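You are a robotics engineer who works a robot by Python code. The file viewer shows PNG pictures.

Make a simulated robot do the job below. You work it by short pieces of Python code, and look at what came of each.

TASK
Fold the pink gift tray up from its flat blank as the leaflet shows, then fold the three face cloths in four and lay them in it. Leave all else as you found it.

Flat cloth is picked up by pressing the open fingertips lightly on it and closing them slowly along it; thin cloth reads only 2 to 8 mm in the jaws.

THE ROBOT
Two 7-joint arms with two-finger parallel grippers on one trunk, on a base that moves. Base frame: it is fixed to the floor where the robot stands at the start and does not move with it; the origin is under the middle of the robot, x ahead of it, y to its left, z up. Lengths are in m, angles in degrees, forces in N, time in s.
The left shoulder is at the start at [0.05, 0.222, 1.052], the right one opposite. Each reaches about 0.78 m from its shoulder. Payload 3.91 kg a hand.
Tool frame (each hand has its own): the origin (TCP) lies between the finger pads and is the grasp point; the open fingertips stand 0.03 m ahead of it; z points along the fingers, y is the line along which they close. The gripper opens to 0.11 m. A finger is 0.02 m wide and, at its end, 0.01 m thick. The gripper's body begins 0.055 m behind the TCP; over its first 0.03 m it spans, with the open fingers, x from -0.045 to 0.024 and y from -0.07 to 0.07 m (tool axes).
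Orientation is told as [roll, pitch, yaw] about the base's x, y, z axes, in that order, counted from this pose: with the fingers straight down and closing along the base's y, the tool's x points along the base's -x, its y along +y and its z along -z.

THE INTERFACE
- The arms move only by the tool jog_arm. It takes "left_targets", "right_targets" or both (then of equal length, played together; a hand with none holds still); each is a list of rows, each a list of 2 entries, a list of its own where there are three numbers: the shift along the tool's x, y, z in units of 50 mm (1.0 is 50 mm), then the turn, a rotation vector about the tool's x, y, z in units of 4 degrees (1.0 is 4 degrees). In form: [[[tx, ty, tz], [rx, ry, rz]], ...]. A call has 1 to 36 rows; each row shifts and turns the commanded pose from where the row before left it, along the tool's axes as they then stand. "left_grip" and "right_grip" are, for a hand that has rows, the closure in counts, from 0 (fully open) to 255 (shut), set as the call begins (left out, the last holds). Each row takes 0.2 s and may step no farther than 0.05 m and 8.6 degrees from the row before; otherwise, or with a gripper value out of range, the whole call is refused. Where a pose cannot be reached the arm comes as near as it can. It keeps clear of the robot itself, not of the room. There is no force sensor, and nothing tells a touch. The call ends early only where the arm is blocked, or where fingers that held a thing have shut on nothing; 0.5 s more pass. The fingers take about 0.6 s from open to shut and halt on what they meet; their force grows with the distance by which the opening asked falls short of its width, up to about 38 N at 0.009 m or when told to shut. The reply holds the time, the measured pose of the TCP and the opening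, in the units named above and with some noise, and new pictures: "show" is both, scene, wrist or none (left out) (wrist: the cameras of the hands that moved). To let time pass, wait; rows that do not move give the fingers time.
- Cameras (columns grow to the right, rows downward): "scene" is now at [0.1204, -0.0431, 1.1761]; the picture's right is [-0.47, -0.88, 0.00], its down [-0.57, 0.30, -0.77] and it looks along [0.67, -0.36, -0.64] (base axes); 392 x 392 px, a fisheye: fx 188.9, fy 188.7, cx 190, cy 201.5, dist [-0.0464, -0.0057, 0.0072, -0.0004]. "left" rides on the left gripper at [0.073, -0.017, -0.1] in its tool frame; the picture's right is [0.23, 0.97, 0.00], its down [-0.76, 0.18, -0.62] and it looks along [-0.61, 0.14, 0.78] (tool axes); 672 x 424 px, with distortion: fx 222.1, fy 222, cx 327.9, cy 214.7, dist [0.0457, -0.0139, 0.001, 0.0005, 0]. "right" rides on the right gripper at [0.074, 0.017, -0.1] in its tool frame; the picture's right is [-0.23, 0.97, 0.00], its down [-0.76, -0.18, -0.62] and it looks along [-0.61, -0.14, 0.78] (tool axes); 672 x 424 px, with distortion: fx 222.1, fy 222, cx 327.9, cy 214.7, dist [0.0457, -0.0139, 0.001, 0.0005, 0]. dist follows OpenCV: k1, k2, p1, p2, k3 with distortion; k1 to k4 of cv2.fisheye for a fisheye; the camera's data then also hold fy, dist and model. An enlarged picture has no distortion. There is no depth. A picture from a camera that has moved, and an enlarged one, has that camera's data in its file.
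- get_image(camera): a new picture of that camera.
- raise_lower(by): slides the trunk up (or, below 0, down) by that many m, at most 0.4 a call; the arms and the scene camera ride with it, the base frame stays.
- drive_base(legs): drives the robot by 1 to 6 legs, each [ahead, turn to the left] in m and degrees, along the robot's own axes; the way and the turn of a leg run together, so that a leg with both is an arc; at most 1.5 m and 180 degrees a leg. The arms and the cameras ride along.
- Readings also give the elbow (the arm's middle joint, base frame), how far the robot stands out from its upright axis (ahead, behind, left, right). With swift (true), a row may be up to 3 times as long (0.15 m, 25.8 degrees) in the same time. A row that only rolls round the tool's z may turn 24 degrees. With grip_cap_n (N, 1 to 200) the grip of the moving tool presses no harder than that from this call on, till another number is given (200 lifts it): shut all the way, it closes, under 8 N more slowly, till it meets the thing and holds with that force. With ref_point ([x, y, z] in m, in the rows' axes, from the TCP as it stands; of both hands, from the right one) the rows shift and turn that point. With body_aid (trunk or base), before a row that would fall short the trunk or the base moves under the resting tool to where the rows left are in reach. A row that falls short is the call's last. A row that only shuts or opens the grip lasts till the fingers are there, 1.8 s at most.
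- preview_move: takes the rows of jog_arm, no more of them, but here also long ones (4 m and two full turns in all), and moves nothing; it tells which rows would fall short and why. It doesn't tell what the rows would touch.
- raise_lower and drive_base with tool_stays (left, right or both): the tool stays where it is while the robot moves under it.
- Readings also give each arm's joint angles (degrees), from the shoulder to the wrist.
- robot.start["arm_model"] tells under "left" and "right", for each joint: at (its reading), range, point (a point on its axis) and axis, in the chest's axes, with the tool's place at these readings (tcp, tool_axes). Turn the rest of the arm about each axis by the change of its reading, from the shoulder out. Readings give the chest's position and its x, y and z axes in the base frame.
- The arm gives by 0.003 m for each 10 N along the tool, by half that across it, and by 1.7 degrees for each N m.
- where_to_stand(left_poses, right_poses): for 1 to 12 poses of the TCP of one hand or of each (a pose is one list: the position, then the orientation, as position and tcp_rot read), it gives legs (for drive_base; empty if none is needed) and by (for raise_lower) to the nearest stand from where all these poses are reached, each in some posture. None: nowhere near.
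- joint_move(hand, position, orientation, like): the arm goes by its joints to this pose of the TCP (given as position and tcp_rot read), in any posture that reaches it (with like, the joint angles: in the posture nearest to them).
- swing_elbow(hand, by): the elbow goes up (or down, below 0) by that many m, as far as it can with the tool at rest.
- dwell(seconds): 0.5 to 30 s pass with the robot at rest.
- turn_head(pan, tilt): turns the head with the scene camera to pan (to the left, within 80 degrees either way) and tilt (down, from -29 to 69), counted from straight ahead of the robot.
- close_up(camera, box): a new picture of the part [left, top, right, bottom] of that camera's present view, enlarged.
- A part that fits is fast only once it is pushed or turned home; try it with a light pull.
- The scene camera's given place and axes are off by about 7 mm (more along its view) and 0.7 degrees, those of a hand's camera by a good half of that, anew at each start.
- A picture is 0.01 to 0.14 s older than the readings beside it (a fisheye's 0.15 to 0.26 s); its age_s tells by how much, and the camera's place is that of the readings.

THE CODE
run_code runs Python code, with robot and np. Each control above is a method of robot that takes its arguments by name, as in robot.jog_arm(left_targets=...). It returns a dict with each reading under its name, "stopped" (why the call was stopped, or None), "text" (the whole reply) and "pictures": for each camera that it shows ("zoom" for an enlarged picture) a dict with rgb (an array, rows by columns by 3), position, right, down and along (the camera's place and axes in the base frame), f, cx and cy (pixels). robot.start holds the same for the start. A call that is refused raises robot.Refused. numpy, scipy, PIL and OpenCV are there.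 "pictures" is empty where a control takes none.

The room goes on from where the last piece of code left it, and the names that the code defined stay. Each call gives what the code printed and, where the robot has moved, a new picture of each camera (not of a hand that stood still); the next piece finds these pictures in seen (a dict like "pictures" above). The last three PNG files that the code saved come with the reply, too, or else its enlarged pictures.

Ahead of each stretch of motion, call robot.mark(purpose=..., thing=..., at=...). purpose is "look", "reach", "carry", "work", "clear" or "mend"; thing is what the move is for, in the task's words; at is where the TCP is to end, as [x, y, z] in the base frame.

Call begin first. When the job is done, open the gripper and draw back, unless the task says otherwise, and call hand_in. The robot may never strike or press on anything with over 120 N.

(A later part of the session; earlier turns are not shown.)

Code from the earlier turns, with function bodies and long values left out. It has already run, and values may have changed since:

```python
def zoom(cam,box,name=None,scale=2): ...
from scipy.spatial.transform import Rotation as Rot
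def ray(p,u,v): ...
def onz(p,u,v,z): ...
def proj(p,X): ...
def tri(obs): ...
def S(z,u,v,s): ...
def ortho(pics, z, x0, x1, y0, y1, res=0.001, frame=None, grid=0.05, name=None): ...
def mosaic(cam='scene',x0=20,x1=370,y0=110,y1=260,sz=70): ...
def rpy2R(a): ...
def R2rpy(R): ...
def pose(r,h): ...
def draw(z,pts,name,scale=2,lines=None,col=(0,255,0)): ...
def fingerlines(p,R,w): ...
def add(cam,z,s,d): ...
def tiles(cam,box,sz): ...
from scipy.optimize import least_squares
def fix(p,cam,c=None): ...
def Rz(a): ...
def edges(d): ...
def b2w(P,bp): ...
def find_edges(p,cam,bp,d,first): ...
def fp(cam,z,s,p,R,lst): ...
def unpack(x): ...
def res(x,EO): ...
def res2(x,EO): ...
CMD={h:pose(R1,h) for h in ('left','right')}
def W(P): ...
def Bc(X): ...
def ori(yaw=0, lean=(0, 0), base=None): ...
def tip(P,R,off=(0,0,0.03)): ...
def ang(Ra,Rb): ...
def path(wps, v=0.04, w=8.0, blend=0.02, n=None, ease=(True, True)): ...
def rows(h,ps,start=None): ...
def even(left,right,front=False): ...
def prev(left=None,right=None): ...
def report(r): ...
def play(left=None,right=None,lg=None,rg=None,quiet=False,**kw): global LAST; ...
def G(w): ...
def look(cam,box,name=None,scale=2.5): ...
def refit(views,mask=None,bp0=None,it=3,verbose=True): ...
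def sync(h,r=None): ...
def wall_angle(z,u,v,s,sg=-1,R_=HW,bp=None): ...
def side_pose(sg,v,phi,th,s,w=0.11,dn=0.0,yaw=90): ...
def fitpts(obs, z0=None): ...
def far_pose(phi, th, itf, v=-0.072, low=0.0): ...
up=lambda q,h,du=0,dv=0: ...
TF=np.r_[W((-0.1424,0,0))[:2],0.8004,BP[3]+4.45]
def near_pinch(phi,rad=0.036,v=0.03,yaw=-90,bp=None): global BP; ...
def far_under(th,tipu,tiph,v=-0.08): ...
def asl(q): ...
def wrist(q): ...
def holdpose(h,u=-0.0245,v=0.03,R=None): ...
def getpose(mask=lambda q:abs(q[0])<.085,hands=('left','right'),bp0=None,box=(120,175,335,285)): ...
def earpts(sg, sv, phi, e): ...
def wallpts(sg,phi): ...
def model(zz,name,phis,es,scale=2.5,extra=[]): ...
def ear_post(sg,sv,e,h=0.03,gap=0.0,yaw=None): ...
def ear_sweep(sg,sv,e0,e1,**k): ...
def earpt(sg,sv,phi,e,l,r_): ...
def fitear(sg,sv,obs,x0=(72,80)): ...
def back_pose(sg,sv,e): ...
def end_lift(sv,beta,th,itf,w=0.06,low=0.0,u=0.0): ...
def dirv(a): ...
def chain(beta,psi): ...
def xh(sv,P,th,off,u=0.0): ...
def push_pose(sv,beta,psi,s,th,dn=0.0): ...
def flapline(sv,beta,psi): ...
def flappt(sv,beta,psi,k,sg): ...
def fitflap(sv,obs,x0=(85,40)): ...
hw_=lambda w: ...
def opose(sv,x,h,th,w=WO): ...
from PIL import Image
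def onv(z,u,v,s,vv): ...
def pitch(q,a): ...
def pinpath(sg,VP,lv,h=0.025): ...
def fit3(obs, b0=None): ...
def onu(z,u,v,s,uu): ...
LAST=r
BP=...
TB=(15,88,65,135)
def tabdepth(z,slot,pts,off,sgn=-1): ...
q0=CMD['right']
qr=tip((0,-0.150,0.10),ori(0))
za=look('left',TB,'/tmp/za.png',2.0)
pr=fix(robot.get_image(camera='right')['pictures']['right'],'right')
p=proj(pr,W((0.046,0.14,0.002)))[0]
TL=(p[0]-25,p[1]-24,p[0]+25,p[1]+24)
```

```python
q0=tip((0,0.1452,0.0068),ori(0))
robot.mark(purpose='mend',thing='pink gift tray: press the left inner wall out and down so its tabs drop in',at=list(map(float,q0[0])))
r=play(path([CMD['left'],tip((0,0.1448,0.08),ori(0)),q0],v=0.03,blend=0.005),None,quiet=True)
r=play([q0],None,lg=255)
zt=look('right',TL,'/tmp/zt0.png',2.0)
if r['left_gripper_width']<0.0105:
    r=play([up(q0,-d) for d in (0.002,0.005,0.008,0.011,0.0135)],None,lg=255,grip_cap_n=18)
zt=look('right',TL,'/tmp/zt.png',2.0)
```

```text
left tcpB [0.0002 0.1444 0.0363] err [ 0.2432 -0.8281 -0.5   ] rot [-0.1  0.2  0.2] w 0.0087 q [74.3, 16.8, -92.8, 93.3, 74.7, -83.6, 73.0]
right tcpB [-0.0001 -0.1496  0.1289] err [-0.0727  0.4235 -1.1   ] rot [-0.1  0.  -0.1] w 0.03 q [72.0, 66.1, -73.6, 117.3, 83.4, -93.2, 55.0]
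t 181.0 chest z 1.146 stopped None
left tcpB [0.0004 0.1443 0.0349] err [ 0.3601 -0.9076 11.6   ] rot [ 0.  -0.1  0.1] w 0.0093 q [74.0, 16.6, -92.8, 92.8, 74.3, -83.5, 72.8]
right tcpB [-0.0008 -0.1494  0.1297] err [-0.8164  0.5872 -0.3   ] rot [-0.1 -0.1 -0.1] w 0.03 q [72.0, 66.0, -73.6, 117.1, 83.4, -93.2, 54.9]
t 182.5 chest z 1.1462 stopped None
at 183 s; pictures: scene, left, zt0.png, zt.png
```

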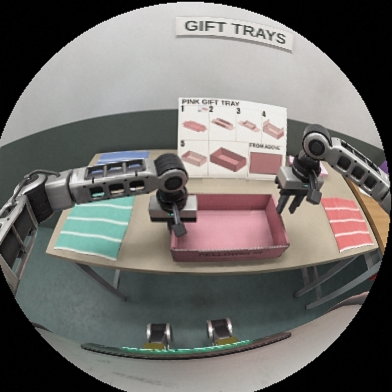

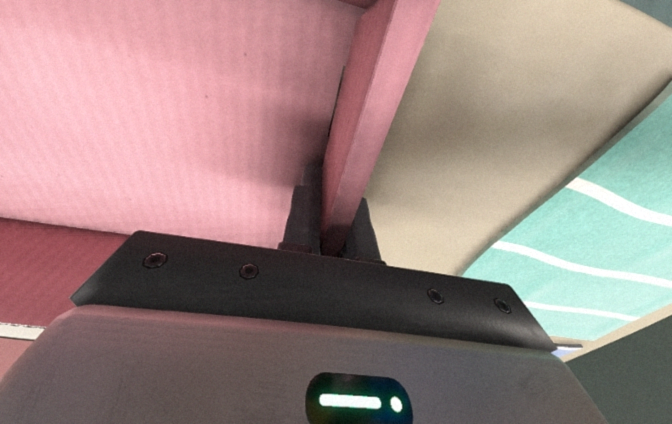

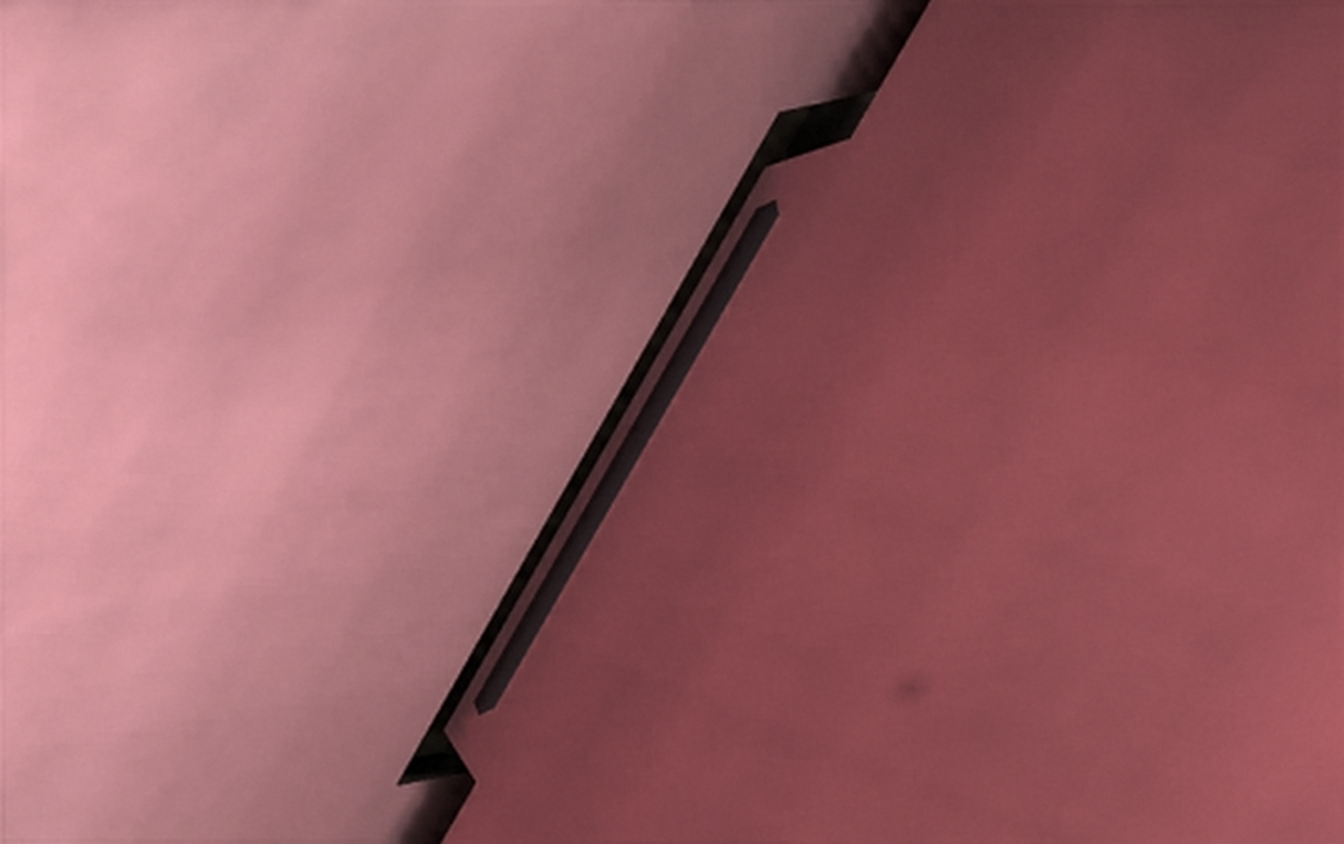

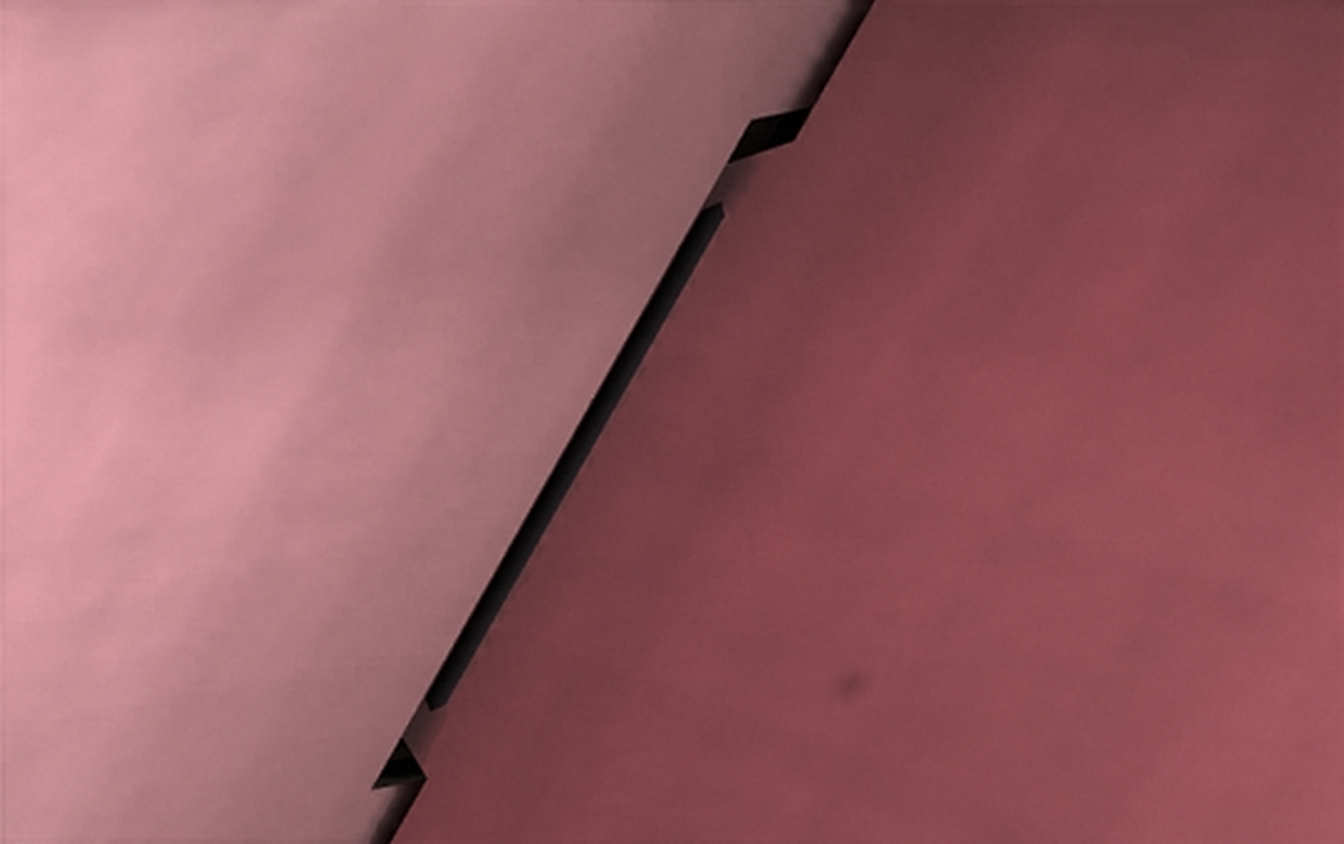

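```python
r=play([up(q0,-d) for d in (0.009,0.004,0.0025)],None,quiet=True)
ql=tip((0,0.150,0.10),ori(0))
robot.mark(purpose='clear',thing='pink gift tray: left end wall',at=list(map(float,ql[0])))
r=play(path([CMD['left'],up(q0,0.0),up(q0,0.07),ql],v=0.03,blend=0.005),None,lg=G(0.03),grip_cap_n=200)
def tabs_sheet(name):
    ims=[]
    for cam,vv in (('right',0.14),('left',-0.14)):
        pc=fix(robot.get_image(camera=cam)['pictures'][cam],cam)
        for uu in (-0.046,0.046):
            p=proj(pc,W((uu,vv,0.002)))[0]
            x0=int(np.clip(p[0]-30,0,611));y0=int(np.clip(p[1]-30,0,363))
            ims.append(look(cam,(x0,y0,x0+60,y0+60))['rgb'][:420])
    Image.fromarray(np.vstack([np.hstack(ims[:2]),np.hstack(ims[2:])])).save(name)
tabs_sheet('/tmp/tabs.png')
zs=look('scene',(160,180,300,280),'/tmp/zs0.png',2.5)
print(robot.start['text'][:3000])
```

```text
left tcpB [-0.0005  0.149   0.1305] err [-0.5378 -0.9924  0.5   ] rot [-0.3 -0.1  0.1] w 0.03 q [83.3, 18.7, -86.2, 98.7, 83.9, -92.3, 74.8]
right tcpB [ 0.0006 -0.1497  0.1295] err [ 0.5542  0.3393 -0.5   ] rot [-0.1  0.  -0.1] w 0.03 q [72.1, 66.0, -73.5, 117.2, 83.6, -93.4, 54.9]
t 184.9 chest z 1.1452 stopped None
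clock: 0.0
left_position: [0.4321, -0.0482, 0.9769]
left_tcp_rot: [-0.3, 0.1, 0.4]
left_gripper_width: 0.1101
left_joint angles: [103.5, 3.9, -85.6, 77.4, 102.4, -97.7, 75.4]
left_elbow: [0.34, 0.223, 1.123]
right_position: [0.262, -0.3856, 1.0055]
right_tcp_rot: [-0.1, 0.0, -0.1]
right_gripper_width: 0.1101
right_joint angles: [26.4, 130.4, -17.3, 125.5, 127.4, -81.0, 17.0]
right_elbow: [-0.017, -0.453, 1.229]
trunk travel left (down, up): [-0.294, 0.189]
robot x, y, heading: [-0.0024, -0.0029, 0.0]
stands out: [0.48, 0.29, 0.29, 0.52]
chest position: [-0.0, -0.0, 1.0516]
chest axes: [[1.0, 0.0, 0.0], [0.0, 1.0, 0.0], [0.0, 0.0, 1.0]]
head pan, tilt: [-28.2, 40.1]
at 185 s; pictures: scene, left, tabs.png, zs0.png
```

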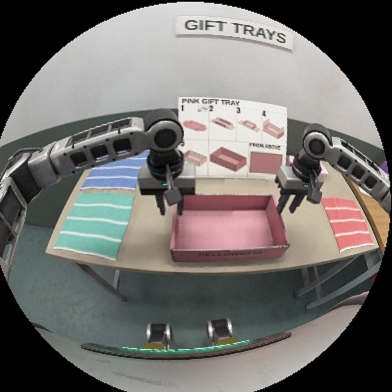

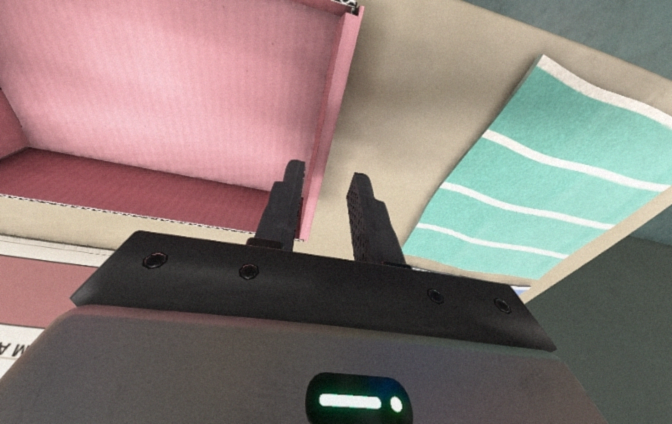

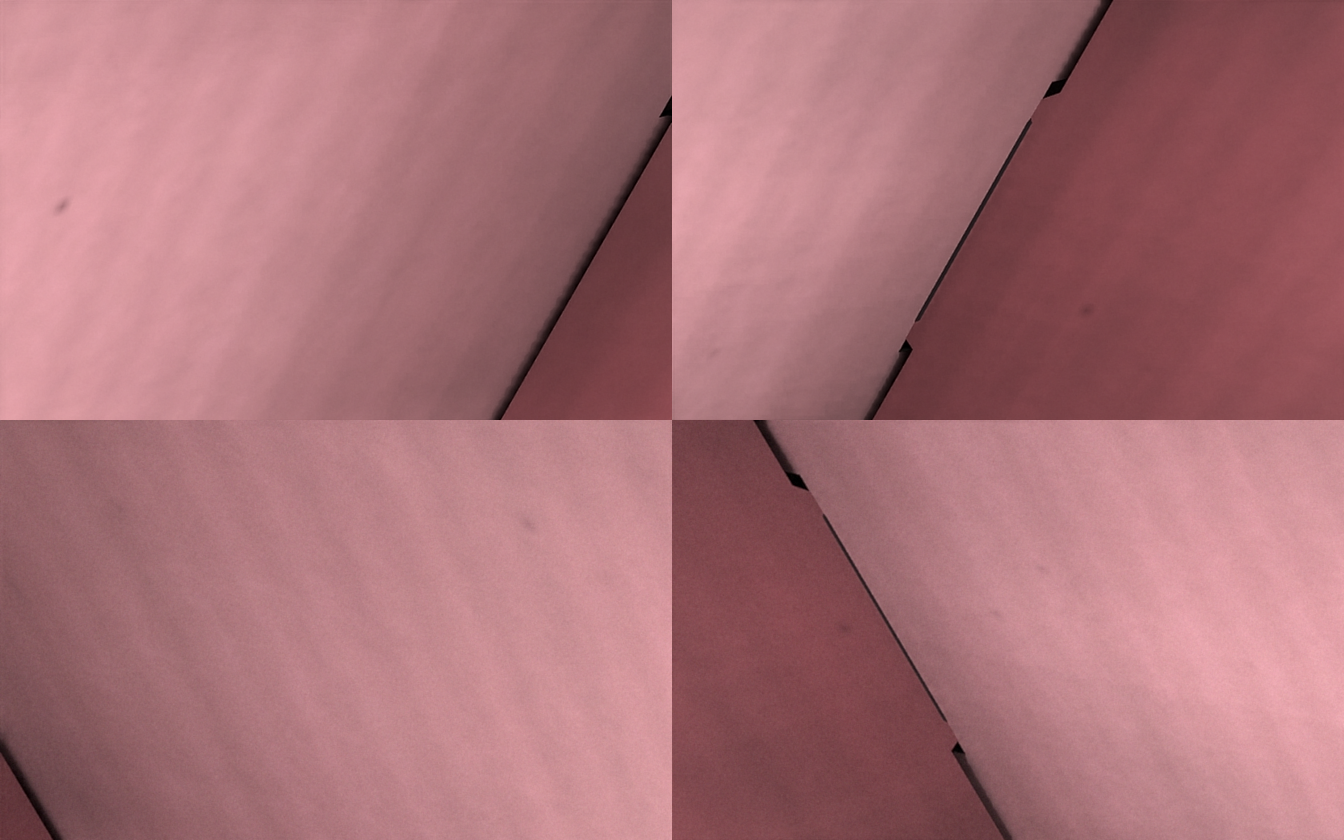

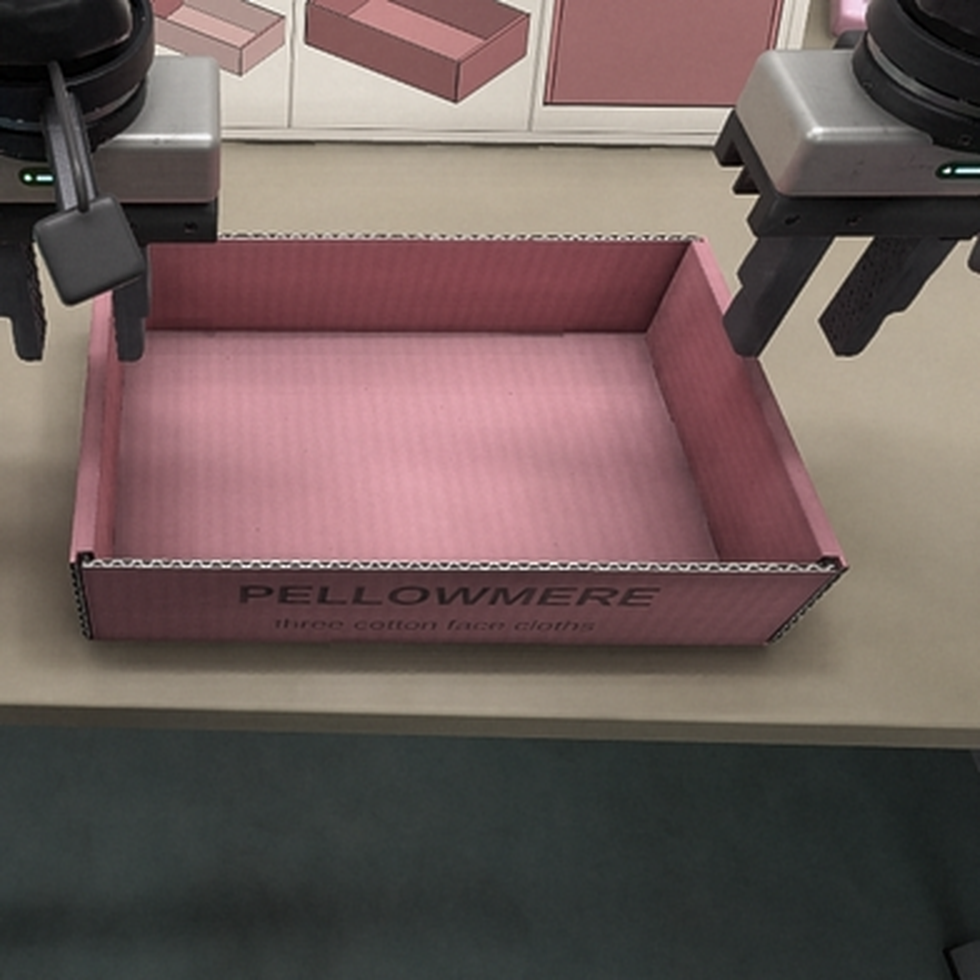

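```python
print(TF)
ZT=TF[2]
def TW(P): return b2w(np.array(P,float),np.array(TF))[0]
def Tc(X): return (np.array(X)-np.array(TF)[:3])@Rz(TF[3])
T=[fix(p,'scene') for p in tiles('scene',[30,130,391,340],(75,75))]
ortho(T,ZT+0.004,-0.05,0.65,-0.72,0.68,res=0.001,frame=(TF[:2],TF[3]),grid=0.05,name='/tmp/o1.png')
ortho(T,0.0,-0.5,0.9,-1.1,1.1,res=0.0017,frame=(TF[:2],TF[3]),grid=0.1,name='/tmp/o2.png')
z=look('scene',(40,140,160,300),'/tmp/z.png',2.5)
print(Tc(BP[:3]),BP[3]-TF[3],Tc([0.1977,-0.0982,0]),Tc(z['position']))
am=robot.start['arm_model'];print(am['left'])
```

```text
[  0.4567  -0.2675   0.8004 -12.1607]
[0.1183 0.0213 0.0028] 1.3787308078167744 [-0.2888  0.1109 -0.8004] [-0.1671  0.1162  0.4615]
{'at': [103.54, 3.89, -85.63, 77.44, 102.37, -97.72, 75.38], 'range': [[-66.0, 170.0], [-23.0, 147.0], [-147.0, 147.0], [2.0, 144.0], [-164.0, 164.0], [-115.0, 115.0], [-172.0, 172.0]], 'point': [[0.05, 0.1578, 0.0], [0.05, 0.2222, 0.0], [0.1366, 0.2283, 0.0209], [0.3396, 0.2225, 0.0713], [0.3821, 0.1401, 0.0882], [0.4326, -0.0472, 0.1154], [0.4324, -0.0475, 0.0604]], 'axis': [[0.0, -1.0, 0.0], [-0.2341, 0.0, 0.9722], [-0.97, -0.0678, -0.2336], [0.2384, -0.076, -0.9682], [-0.2577, 0.9562, -0.1385], [-0.9657, -0.2597, 0.0038], [0.0026, 0.005, 1.0]], 'slides': [False, False, False, False, False, False, False], 'tcp': [0.4321, -0.0482, -0.0746], 'tool_axes': [[-1.0, -0.0076, 0.0026], [-0.0076, 1.0, -0.0049], [-0.0026, -0.005, -1.0]]}
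at 185 s; pictures: o1.png, o2.png, z.png
```

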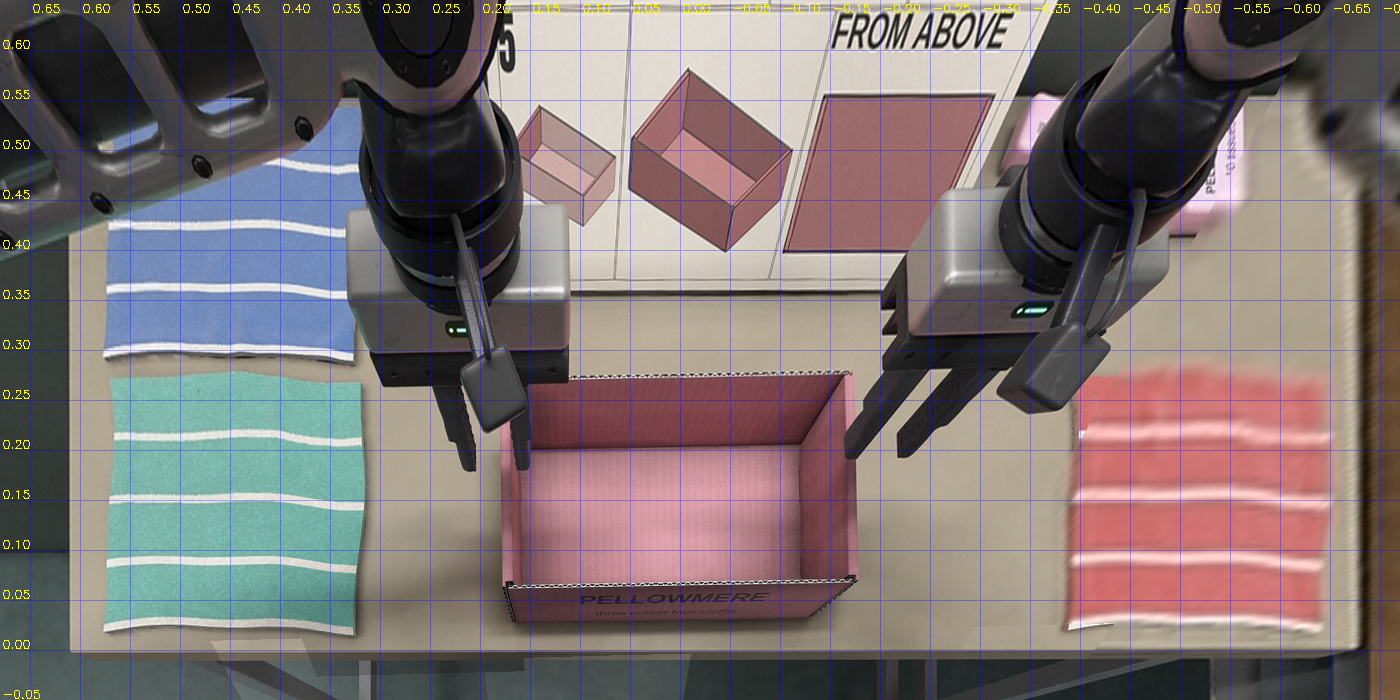

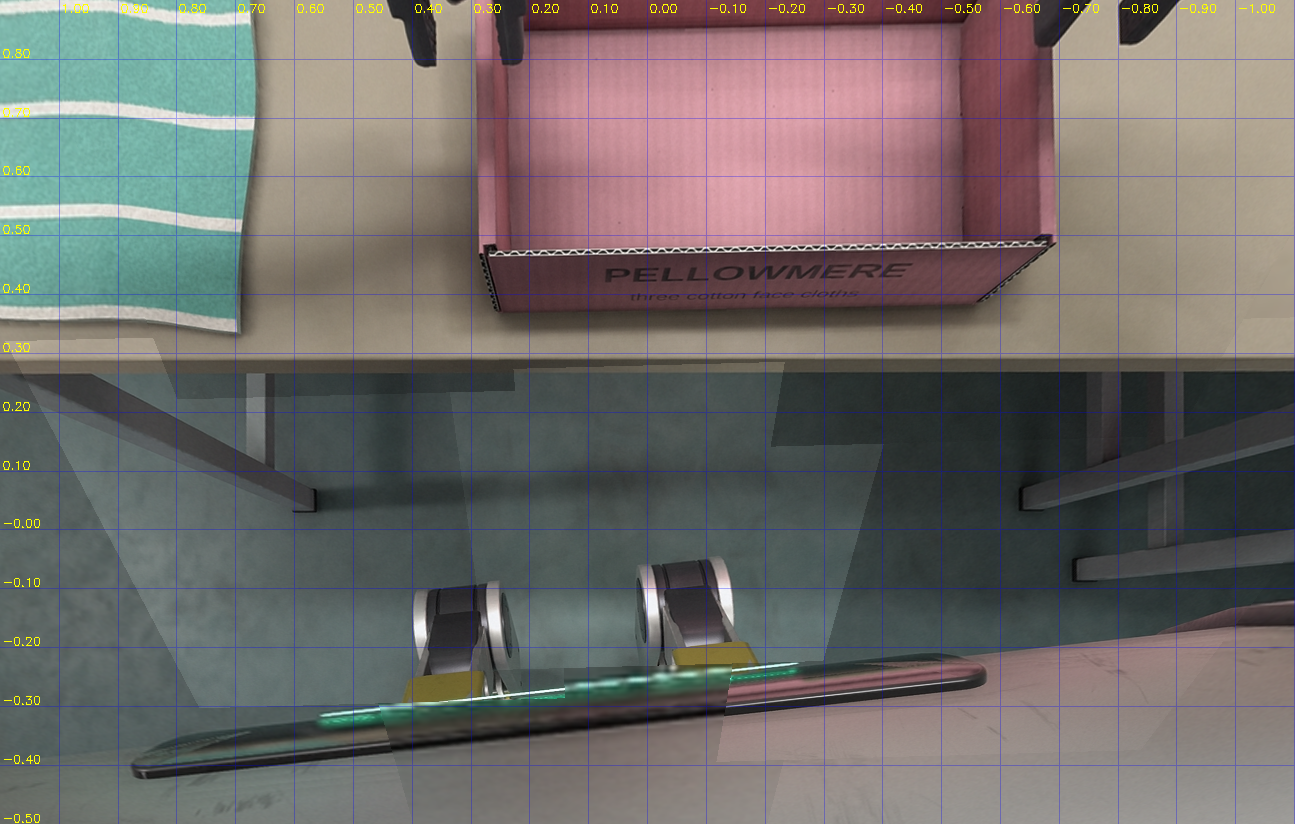

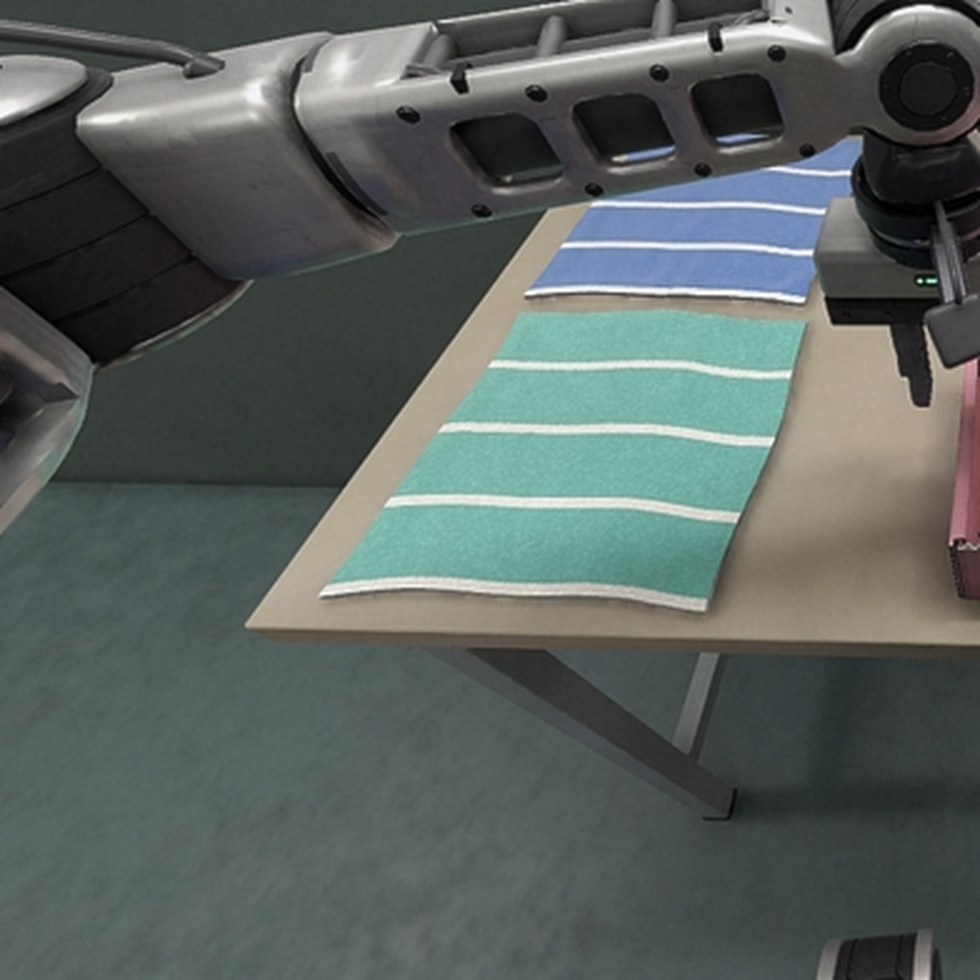

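```python
TF=np.array(TF,float)
def oriT(yaw=0,lean=(0,0)): return ori(yaw,lean,base=TF[3])
def tipT(P,R,off=(0,0,0.03)): return (TW(P)-R@np.array(off,float),R)
def upT(q,h=0,da=0,db=0): return (q[0]+Rz(TF[3])@np.array([da,db,h]),q[1])
def basepose(r=None):
    x,y,hd=(r or LAST)['robot x, y, heading'];p=Tc([x,y,0]);return np.array([p[0],p[1],hd-TF[3]])
def simlegs(p,legs):
    p=np.array(p,float);out=[p.copy()]
    for d,t in legs:
        for k in range(20):
            a=np.radians(p[2]+t/40);p[:2]+=d/20*np.array([np.cos(a),np.sin(a)]);p[2]+=t/20;out.append(p.copy())
    return np.array(out)
def rep(r):
    for h in ('left','right'):
        p,R=pose(r,h);print(h,'tipT',Tc(p+R[:,2]*.03).round(4),'err',((p-CMD[h][0])@Rz(TF[3])*1000).round(1),'rot',np.degrees(Rot.from_matrix(R@CMD[h][1].T).as_rotvec()@Rz(TF[3])).round(1),'w',r[h+'_gripper_width'],'q',r[h+'_joint angles'])
    print('t',r['clock'],'chest z',r['chest position'][2],'stopped',r['stopped'])
p0=basepose();print(p0)
tg=np.array([-0.24,0.30,9.0])
def mk(y): return [[0,y[0]],[y[1],0],[0.06,tg[2]-p0[2]-y[0]]]
s=least_squares(lambda y:simlegs(p0,mk(y))[-1][:2]-tg[:2],[75,0.15],x_scale=[10,.02]);legs=[[float(a),float(b)] for a,b in mk(s.x)];print(legs,simlegs(p0,legs)[-1])
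tgt=tipT((0.04,0.36,0.0),oriT(90))
robot.mark(purpose='reach',thing='green face cloth',at=list(map(float,tgt[0])))
r=robot.drive_base(legs=legs);LAST=r;sync('left');sync('right');print(r['text']);print(basepose())
```

```text
[-0.2888  0.1108  6.4607]
[[0.0, 79.25646782631767], [0.14868046617576008, 0.0], [0.06, -76.71719822753953]] [-0.24  0.3   9.  ]
clock: 193.0
left_position: [0.694, 0.0646, 0.9329]
left_tcp_rot: [-0.1, 0.0, -8.7]
left_gripper_width: 0.03
left_joint angles: [83.2, 18.5, -86.2, 98.4, 83.9, -92.5, 74.7]
left_elbow: [0.641, 0.349, 1.112]
right_position: [0.6492, -0.2307, 0.9321]
right_tcp_rot: [-0.1, 0.0, -8.8]
right_gripper_width: 0.03
right_joint angles: [72.0, 66.1, -73.4, 117.2, 83.5, -93.4, 54.8]
right_elbow: [0.435, -0.423, 1.108]
trunk travel left (down, up): [-0.387, 0.095]
robot x, y, heading: [0.2836, 0.0788, -4.0]
stands out: [0.45, 0.29, 0.35, 0.55]
chest position: [0.2851, 0.0742, 1.1452]
chest axes: [[0.9977, -0.0673, -0.0005], [0.0673, 0.9977, 0.0], [0.0005, 0.0, 1.0]]
head pan, tilt: [-4.9, 48.0]
[-0.2421  0.302   8.1607]
at 193 s; pictures: scene, right, left
```

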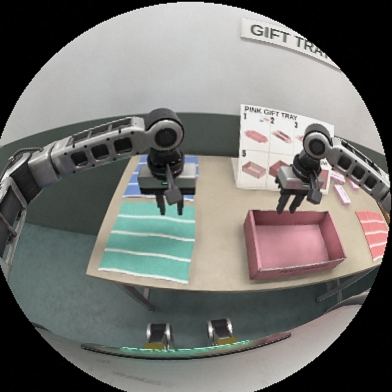

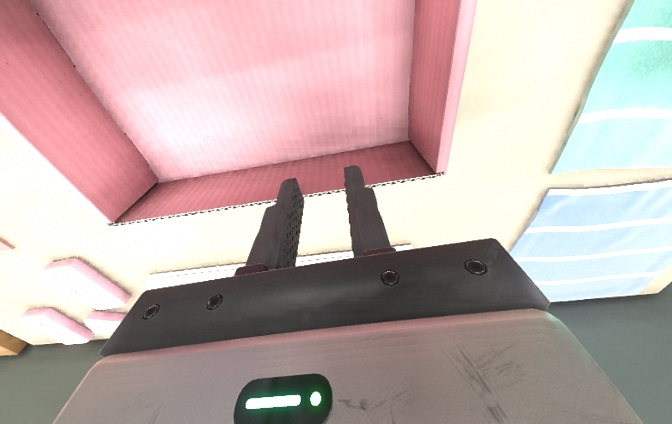

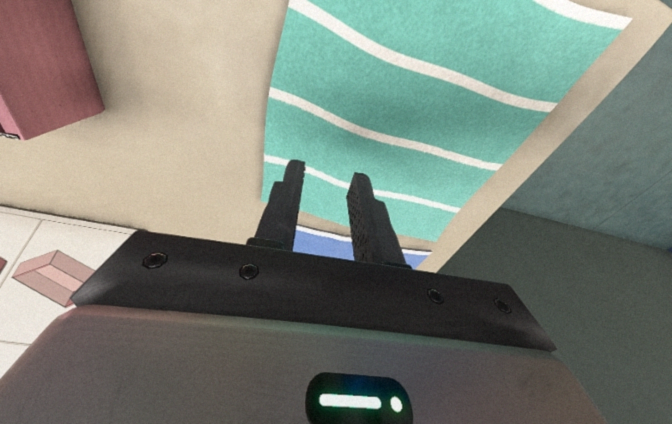

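```python
def topT(a0,a1,b0,b1,h=0.004,res=0.0004,name='/tmp/o1.png',cam='scene',grid=0.05,sz=None):
    p=fix(robot.get_image(camera=cam)['pictures'][cam],cam)
    g=np.array([[a,b,h] for a in np.linspace(a0,a1,7) for b in np.linspace(b0,b1,7)])
    uv=proj(p,b2w(g,TF));H,Wd=p['rgb'].shape[:2]
    box=[max(0,uv[:,0].min()-3),max(0,uv[:,1].min()-3),min(Wd-1,uv[:,0].max()+3),min(H-1,uv[:,1].max()+3)]
    sz=sz or ((70,70) if cam=='scene' else (220,140))
    sz=(min(sz[0],box[2]-box[0]),min(sz[1],box[3]-box[1]))
    T=[fix(q,cam) for q in tiles(cam,box,sz)]
    return ortho([p]+T,ZT+h,a0,a1,b0,b1,res=res,frame=(TF[:2],TF[3]),grid=grid,name=name)
def zoomT(P,half=20,name='/tmp/z.png',cam='scene',scale=2.5):
    p=fix(robot.get_image(camera=cam)['pictures'][cam],cam);c=proj(p,TW(P))[0];H,Wd=p['rgb'].shape[:2]
    hx=half if cam=='scene' else half*1.585
    x0=np.clip(c[0]-hx,0,Wd-1-2*hx);y0=np.clip(c[1]-half,0,H-1-2*half)
    return look(cam,(x0,y0,x0+2*hx,y0+2*half),name,scale if cam=='scene' else 2.0)
o=topT(-0.03,0.33,0.12,0.64,h=0.003)
z1=zoomT((0.02,0.34,0),20,'/tmp/z1.png')
z2=zoomT((0.15,0.32,0),40,'/tmp/z2.png',cam='right')
```

```text
at 193 s; pictures: o1.png, z1.png, z2.png
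```

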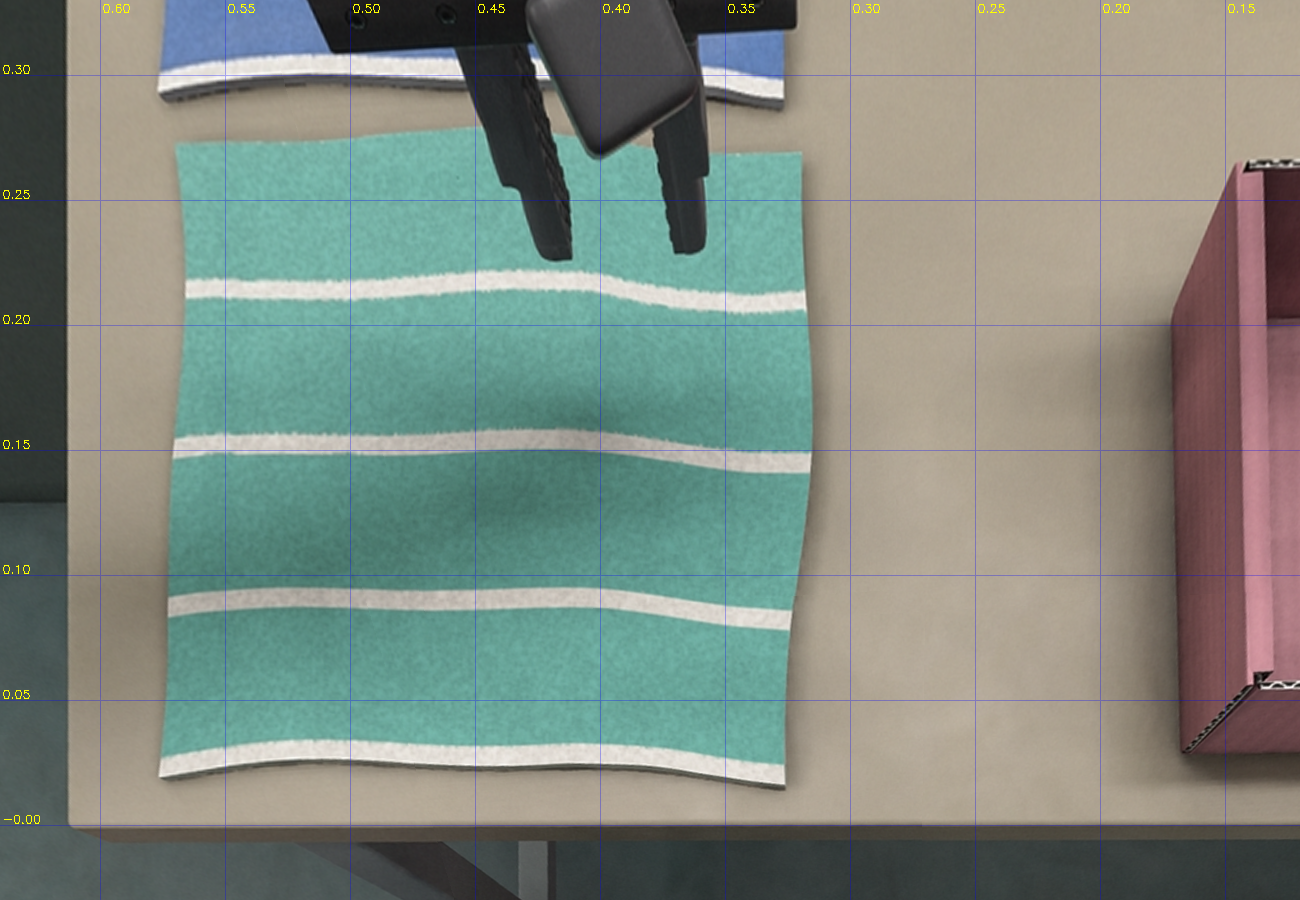

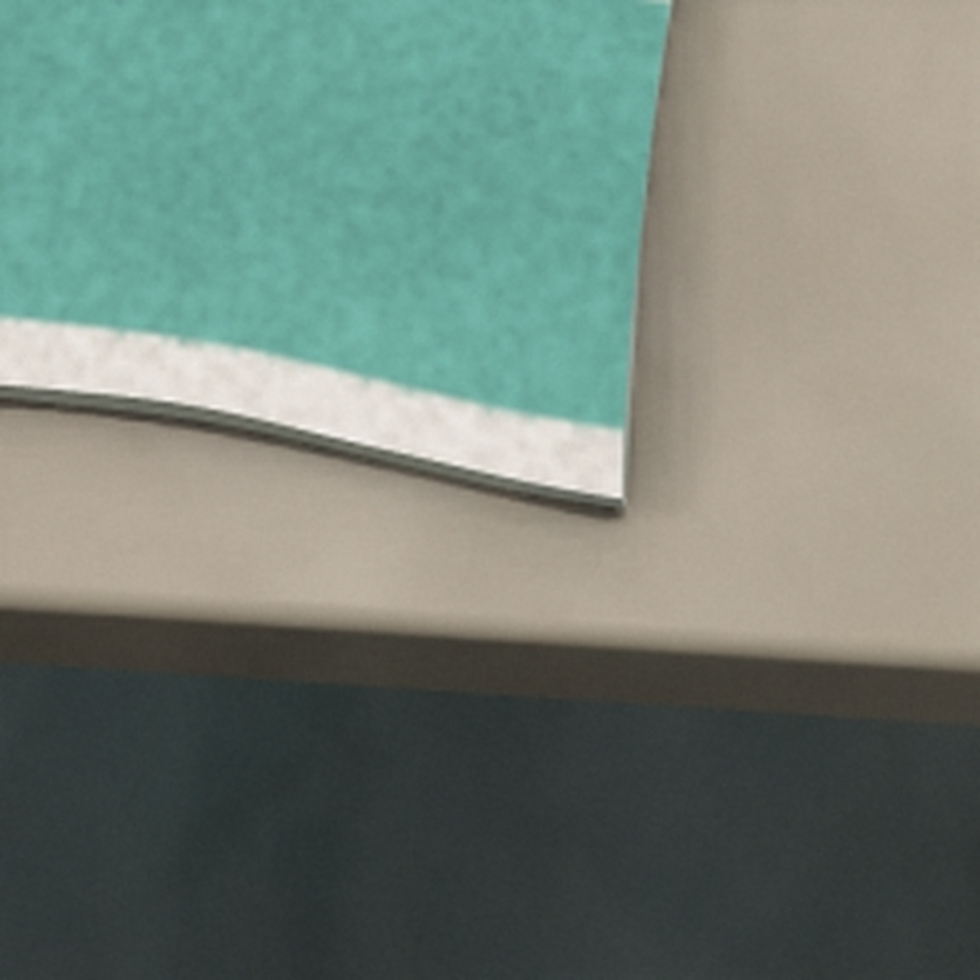

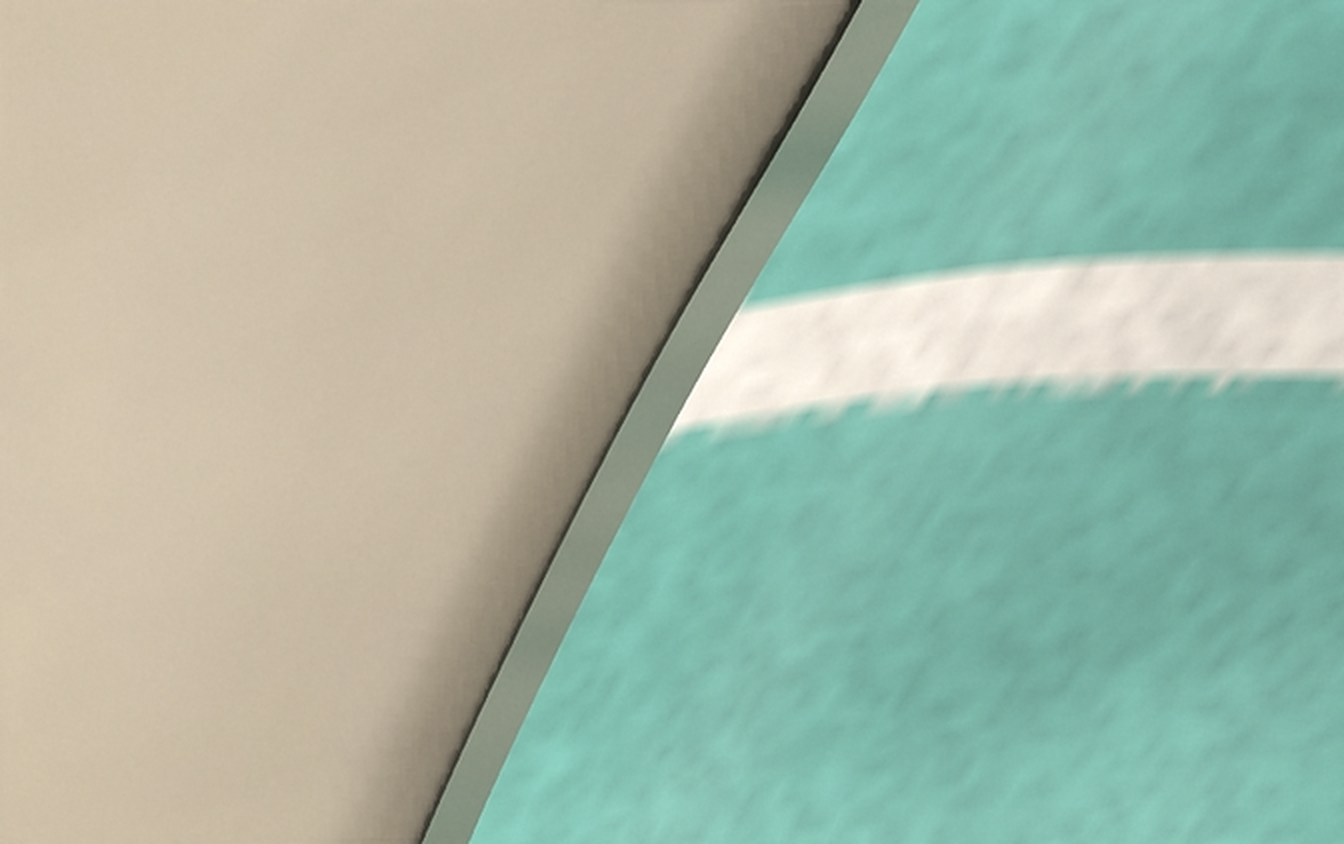

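```python
RL=oriT(-90,(-2.5,0));RR=oriT(90,(-2.5,0))
gl=tipT((0.036,0.538,0.0008),RL);gr=tipT((0.035,0.363,0.0008),RR)
L=path([CMD['left'],tipT((0.09,0.51,0.085),oriT(-50,(-2,0))),upT(gl,0.03),upT(gl,0.006)],v=0.04,w=8.2,blend=0.015)
Rr=path([CMD['right'],tipT((0.13,0.20,0.115),oriT(40)),tipT((0.06,0.32,0.075),oriT(75,(-2,0))),upT(gr,0.03),upT(gr,0.006)],v=0.04,w=8.2,blend=0.015)
n=max(len(L),len(Rr));print(len(L),len(Rr))
L=path([CMD['left'],tipT((0.09,0.51,0.085),oriT(-50,(-2,0))),upT(gl,0.03),upT(gl,0.006)],v=0.04,w=8.2,blend=0.015,n=n)+[upT(gl,0.002),gl]
Rr=path([CMD['right'],tipT((0.13,0.20,0.115),oriT(40)),tipT((0.06,0.32,0.075),oriT(75,(-2,0))),upT(gr,0.03),upT(gr,0.006)],v=0.04,w=8.2,blend=0.015,n=n)+[upT(gr,0.002),gr]
def foldpath(b,yaw,a0,a1,hp=0.095,h1=0.016,lean1=20,n=12,b1=None,lean0=-2.5):
    b1=b if b1 is None else b1
    out=[]
    for t in np.linspace(0,1,25):
        s=(1-np.cos(np.pi*t))/2*0.6+0.4*t
        out.append(tipT((a0+(a1-a0)*s,b+(b1-b)*s,0.001+(h1-0.001)*t+(hp-h1/2)*np.sin(np.pi*t)),oriT(yaw,(lean0+(lean1-lean0)*t,0))))
    return out
FL=path(foldpath(0.538,-90,0.036,0.21),n=12,blend=0);FR=path(foldpath(0.363,90,0.035,0.21),n=12,blend=0)
rr=prev(L+FL,Rr+FR)
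if 'every row' in rr['text']:
    robot.mark(purpose='reach',thing='green face cloth: near corners',at=list(map(float,gl[0])))
    r=play(L,Rr,lg=G(0.05),rg=G(0.05),quiet=True);rep(r)
    z1=look('left',(220,60,440,240),'/tmp/z1.png',2.0)
    z2=look('right',(220,60,440,240),'/tmp/z2.png',2.0)
```

```text
14 13
every row is in reach
left tipT [0.0357 0.5377 0.0019] err [-0.3 -0.2  1.1] rot [-0.1 -0.   0.2] w 0.0501 q [71.9, 58.4, -100.5, 130.7, 63.0, -76.1, -21.7]
right tipT [0.0345 0.363  0.0015] err [-0.5 -0.1  0.7] rot [0.1 0.  0.1] w 0.0501 q [67.0, 10.8, -96.4, 112.9, 62.7, -90.1, 21.8]
t 196.5 chest z 1.1515 stopped None
at 196 s; pictures: scene, right, left, z1.png, z2.png
```

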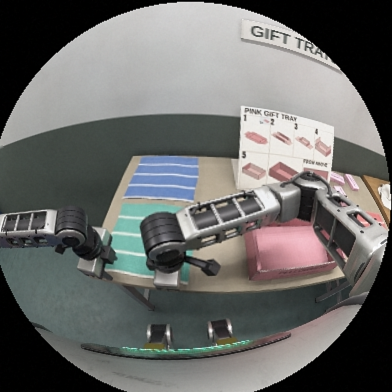

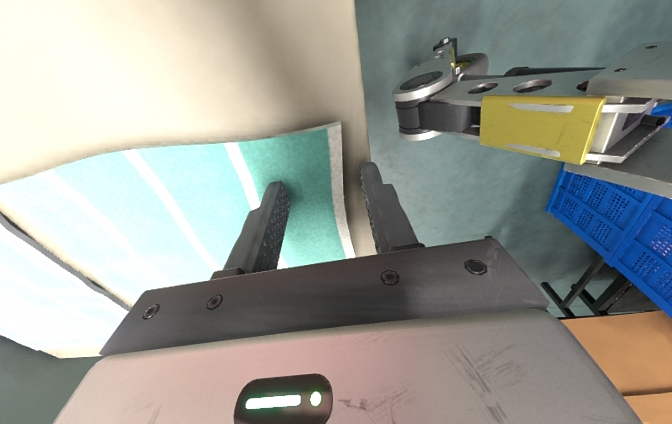

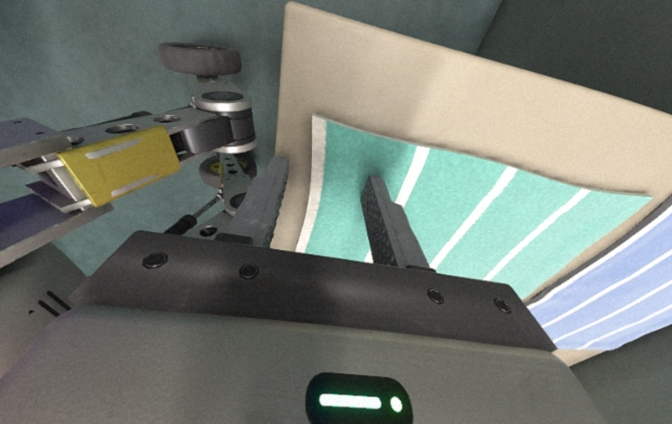

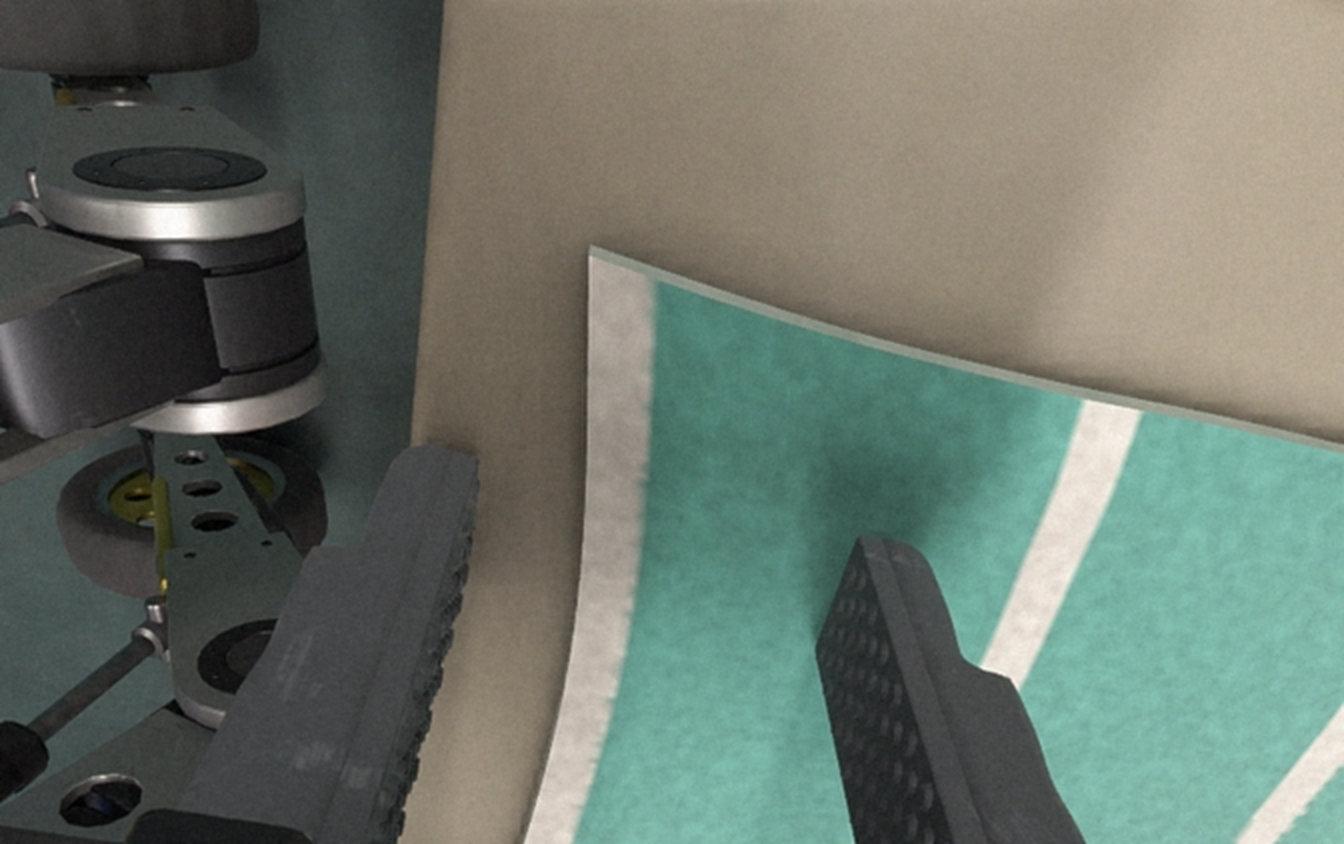

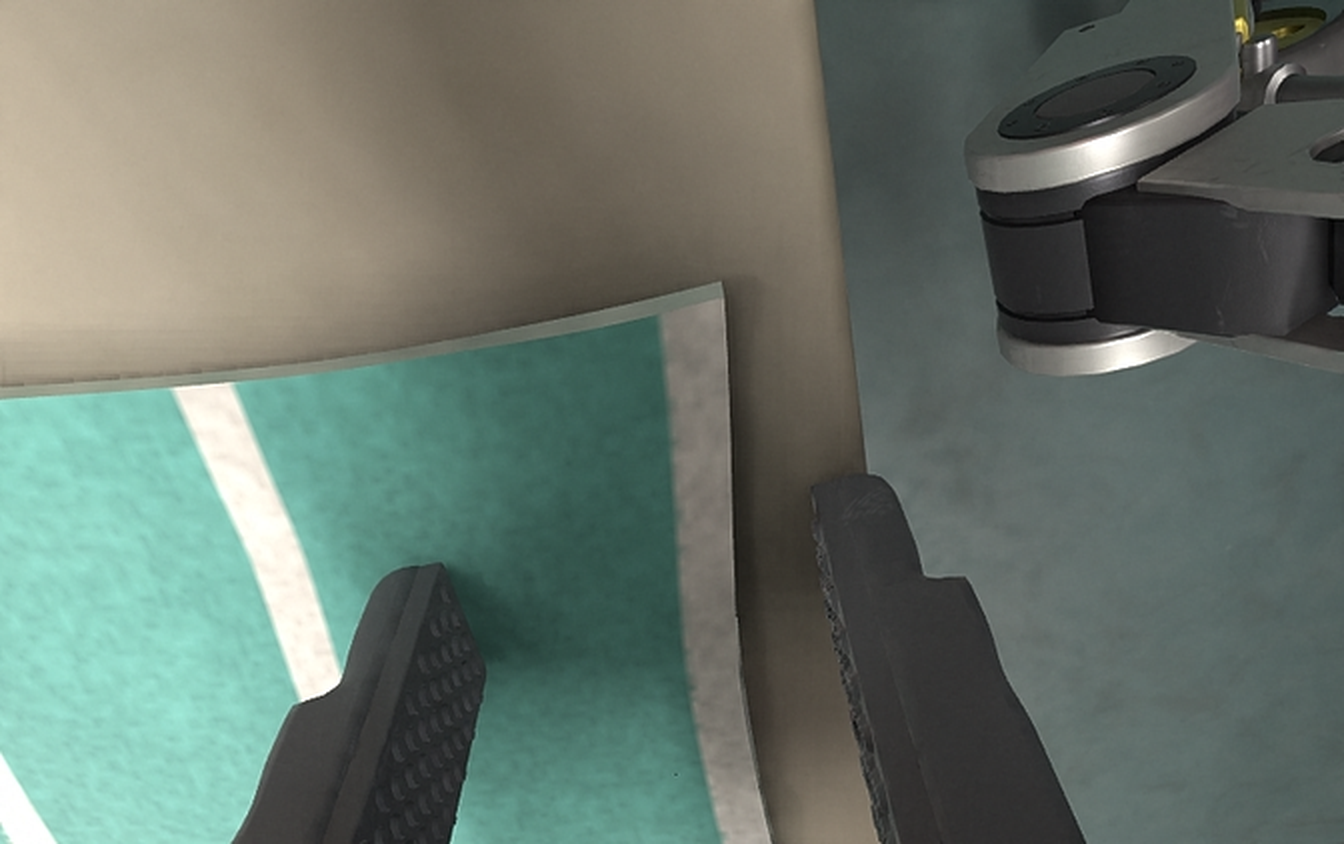

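```python
robot.mark(purpose='work',thing='green face cloth: pinch the near edge',at=list(map(float,gl[0])))
r=play([gl],[gr],lg=255,rg=255,grip_cap_n=12,quiet=True);rep(r)
z1=look('left',(220,60,440,240),'/tmp/z1.png',2.0)
z2=look('right',(220,60,440,240),'/tmp/z2.png',2.0)
```

```text
left tipT [0.0353 0.5374 0.0027] err [-0.8 -0.4  1.9] rot [-0.3 -0.3 -0.2] w 0.0057 q [71.8, 58.7, -100.4, 131.0, 62.7, -75.9, -21.9]
right tipT [0.0347 0.3633 0.0021] err [-0.3  0.3  1.3] rot [ 0.  -0.1  0.1] w 0.0054 q [67.0, 10.6, -96.3, 112.7, 62.7, -90.4, 21.8]
t 200.7 chest z 1.1514 stopped None
at 201 s; pictures: scene, right, left, z1.png, z2.png
```

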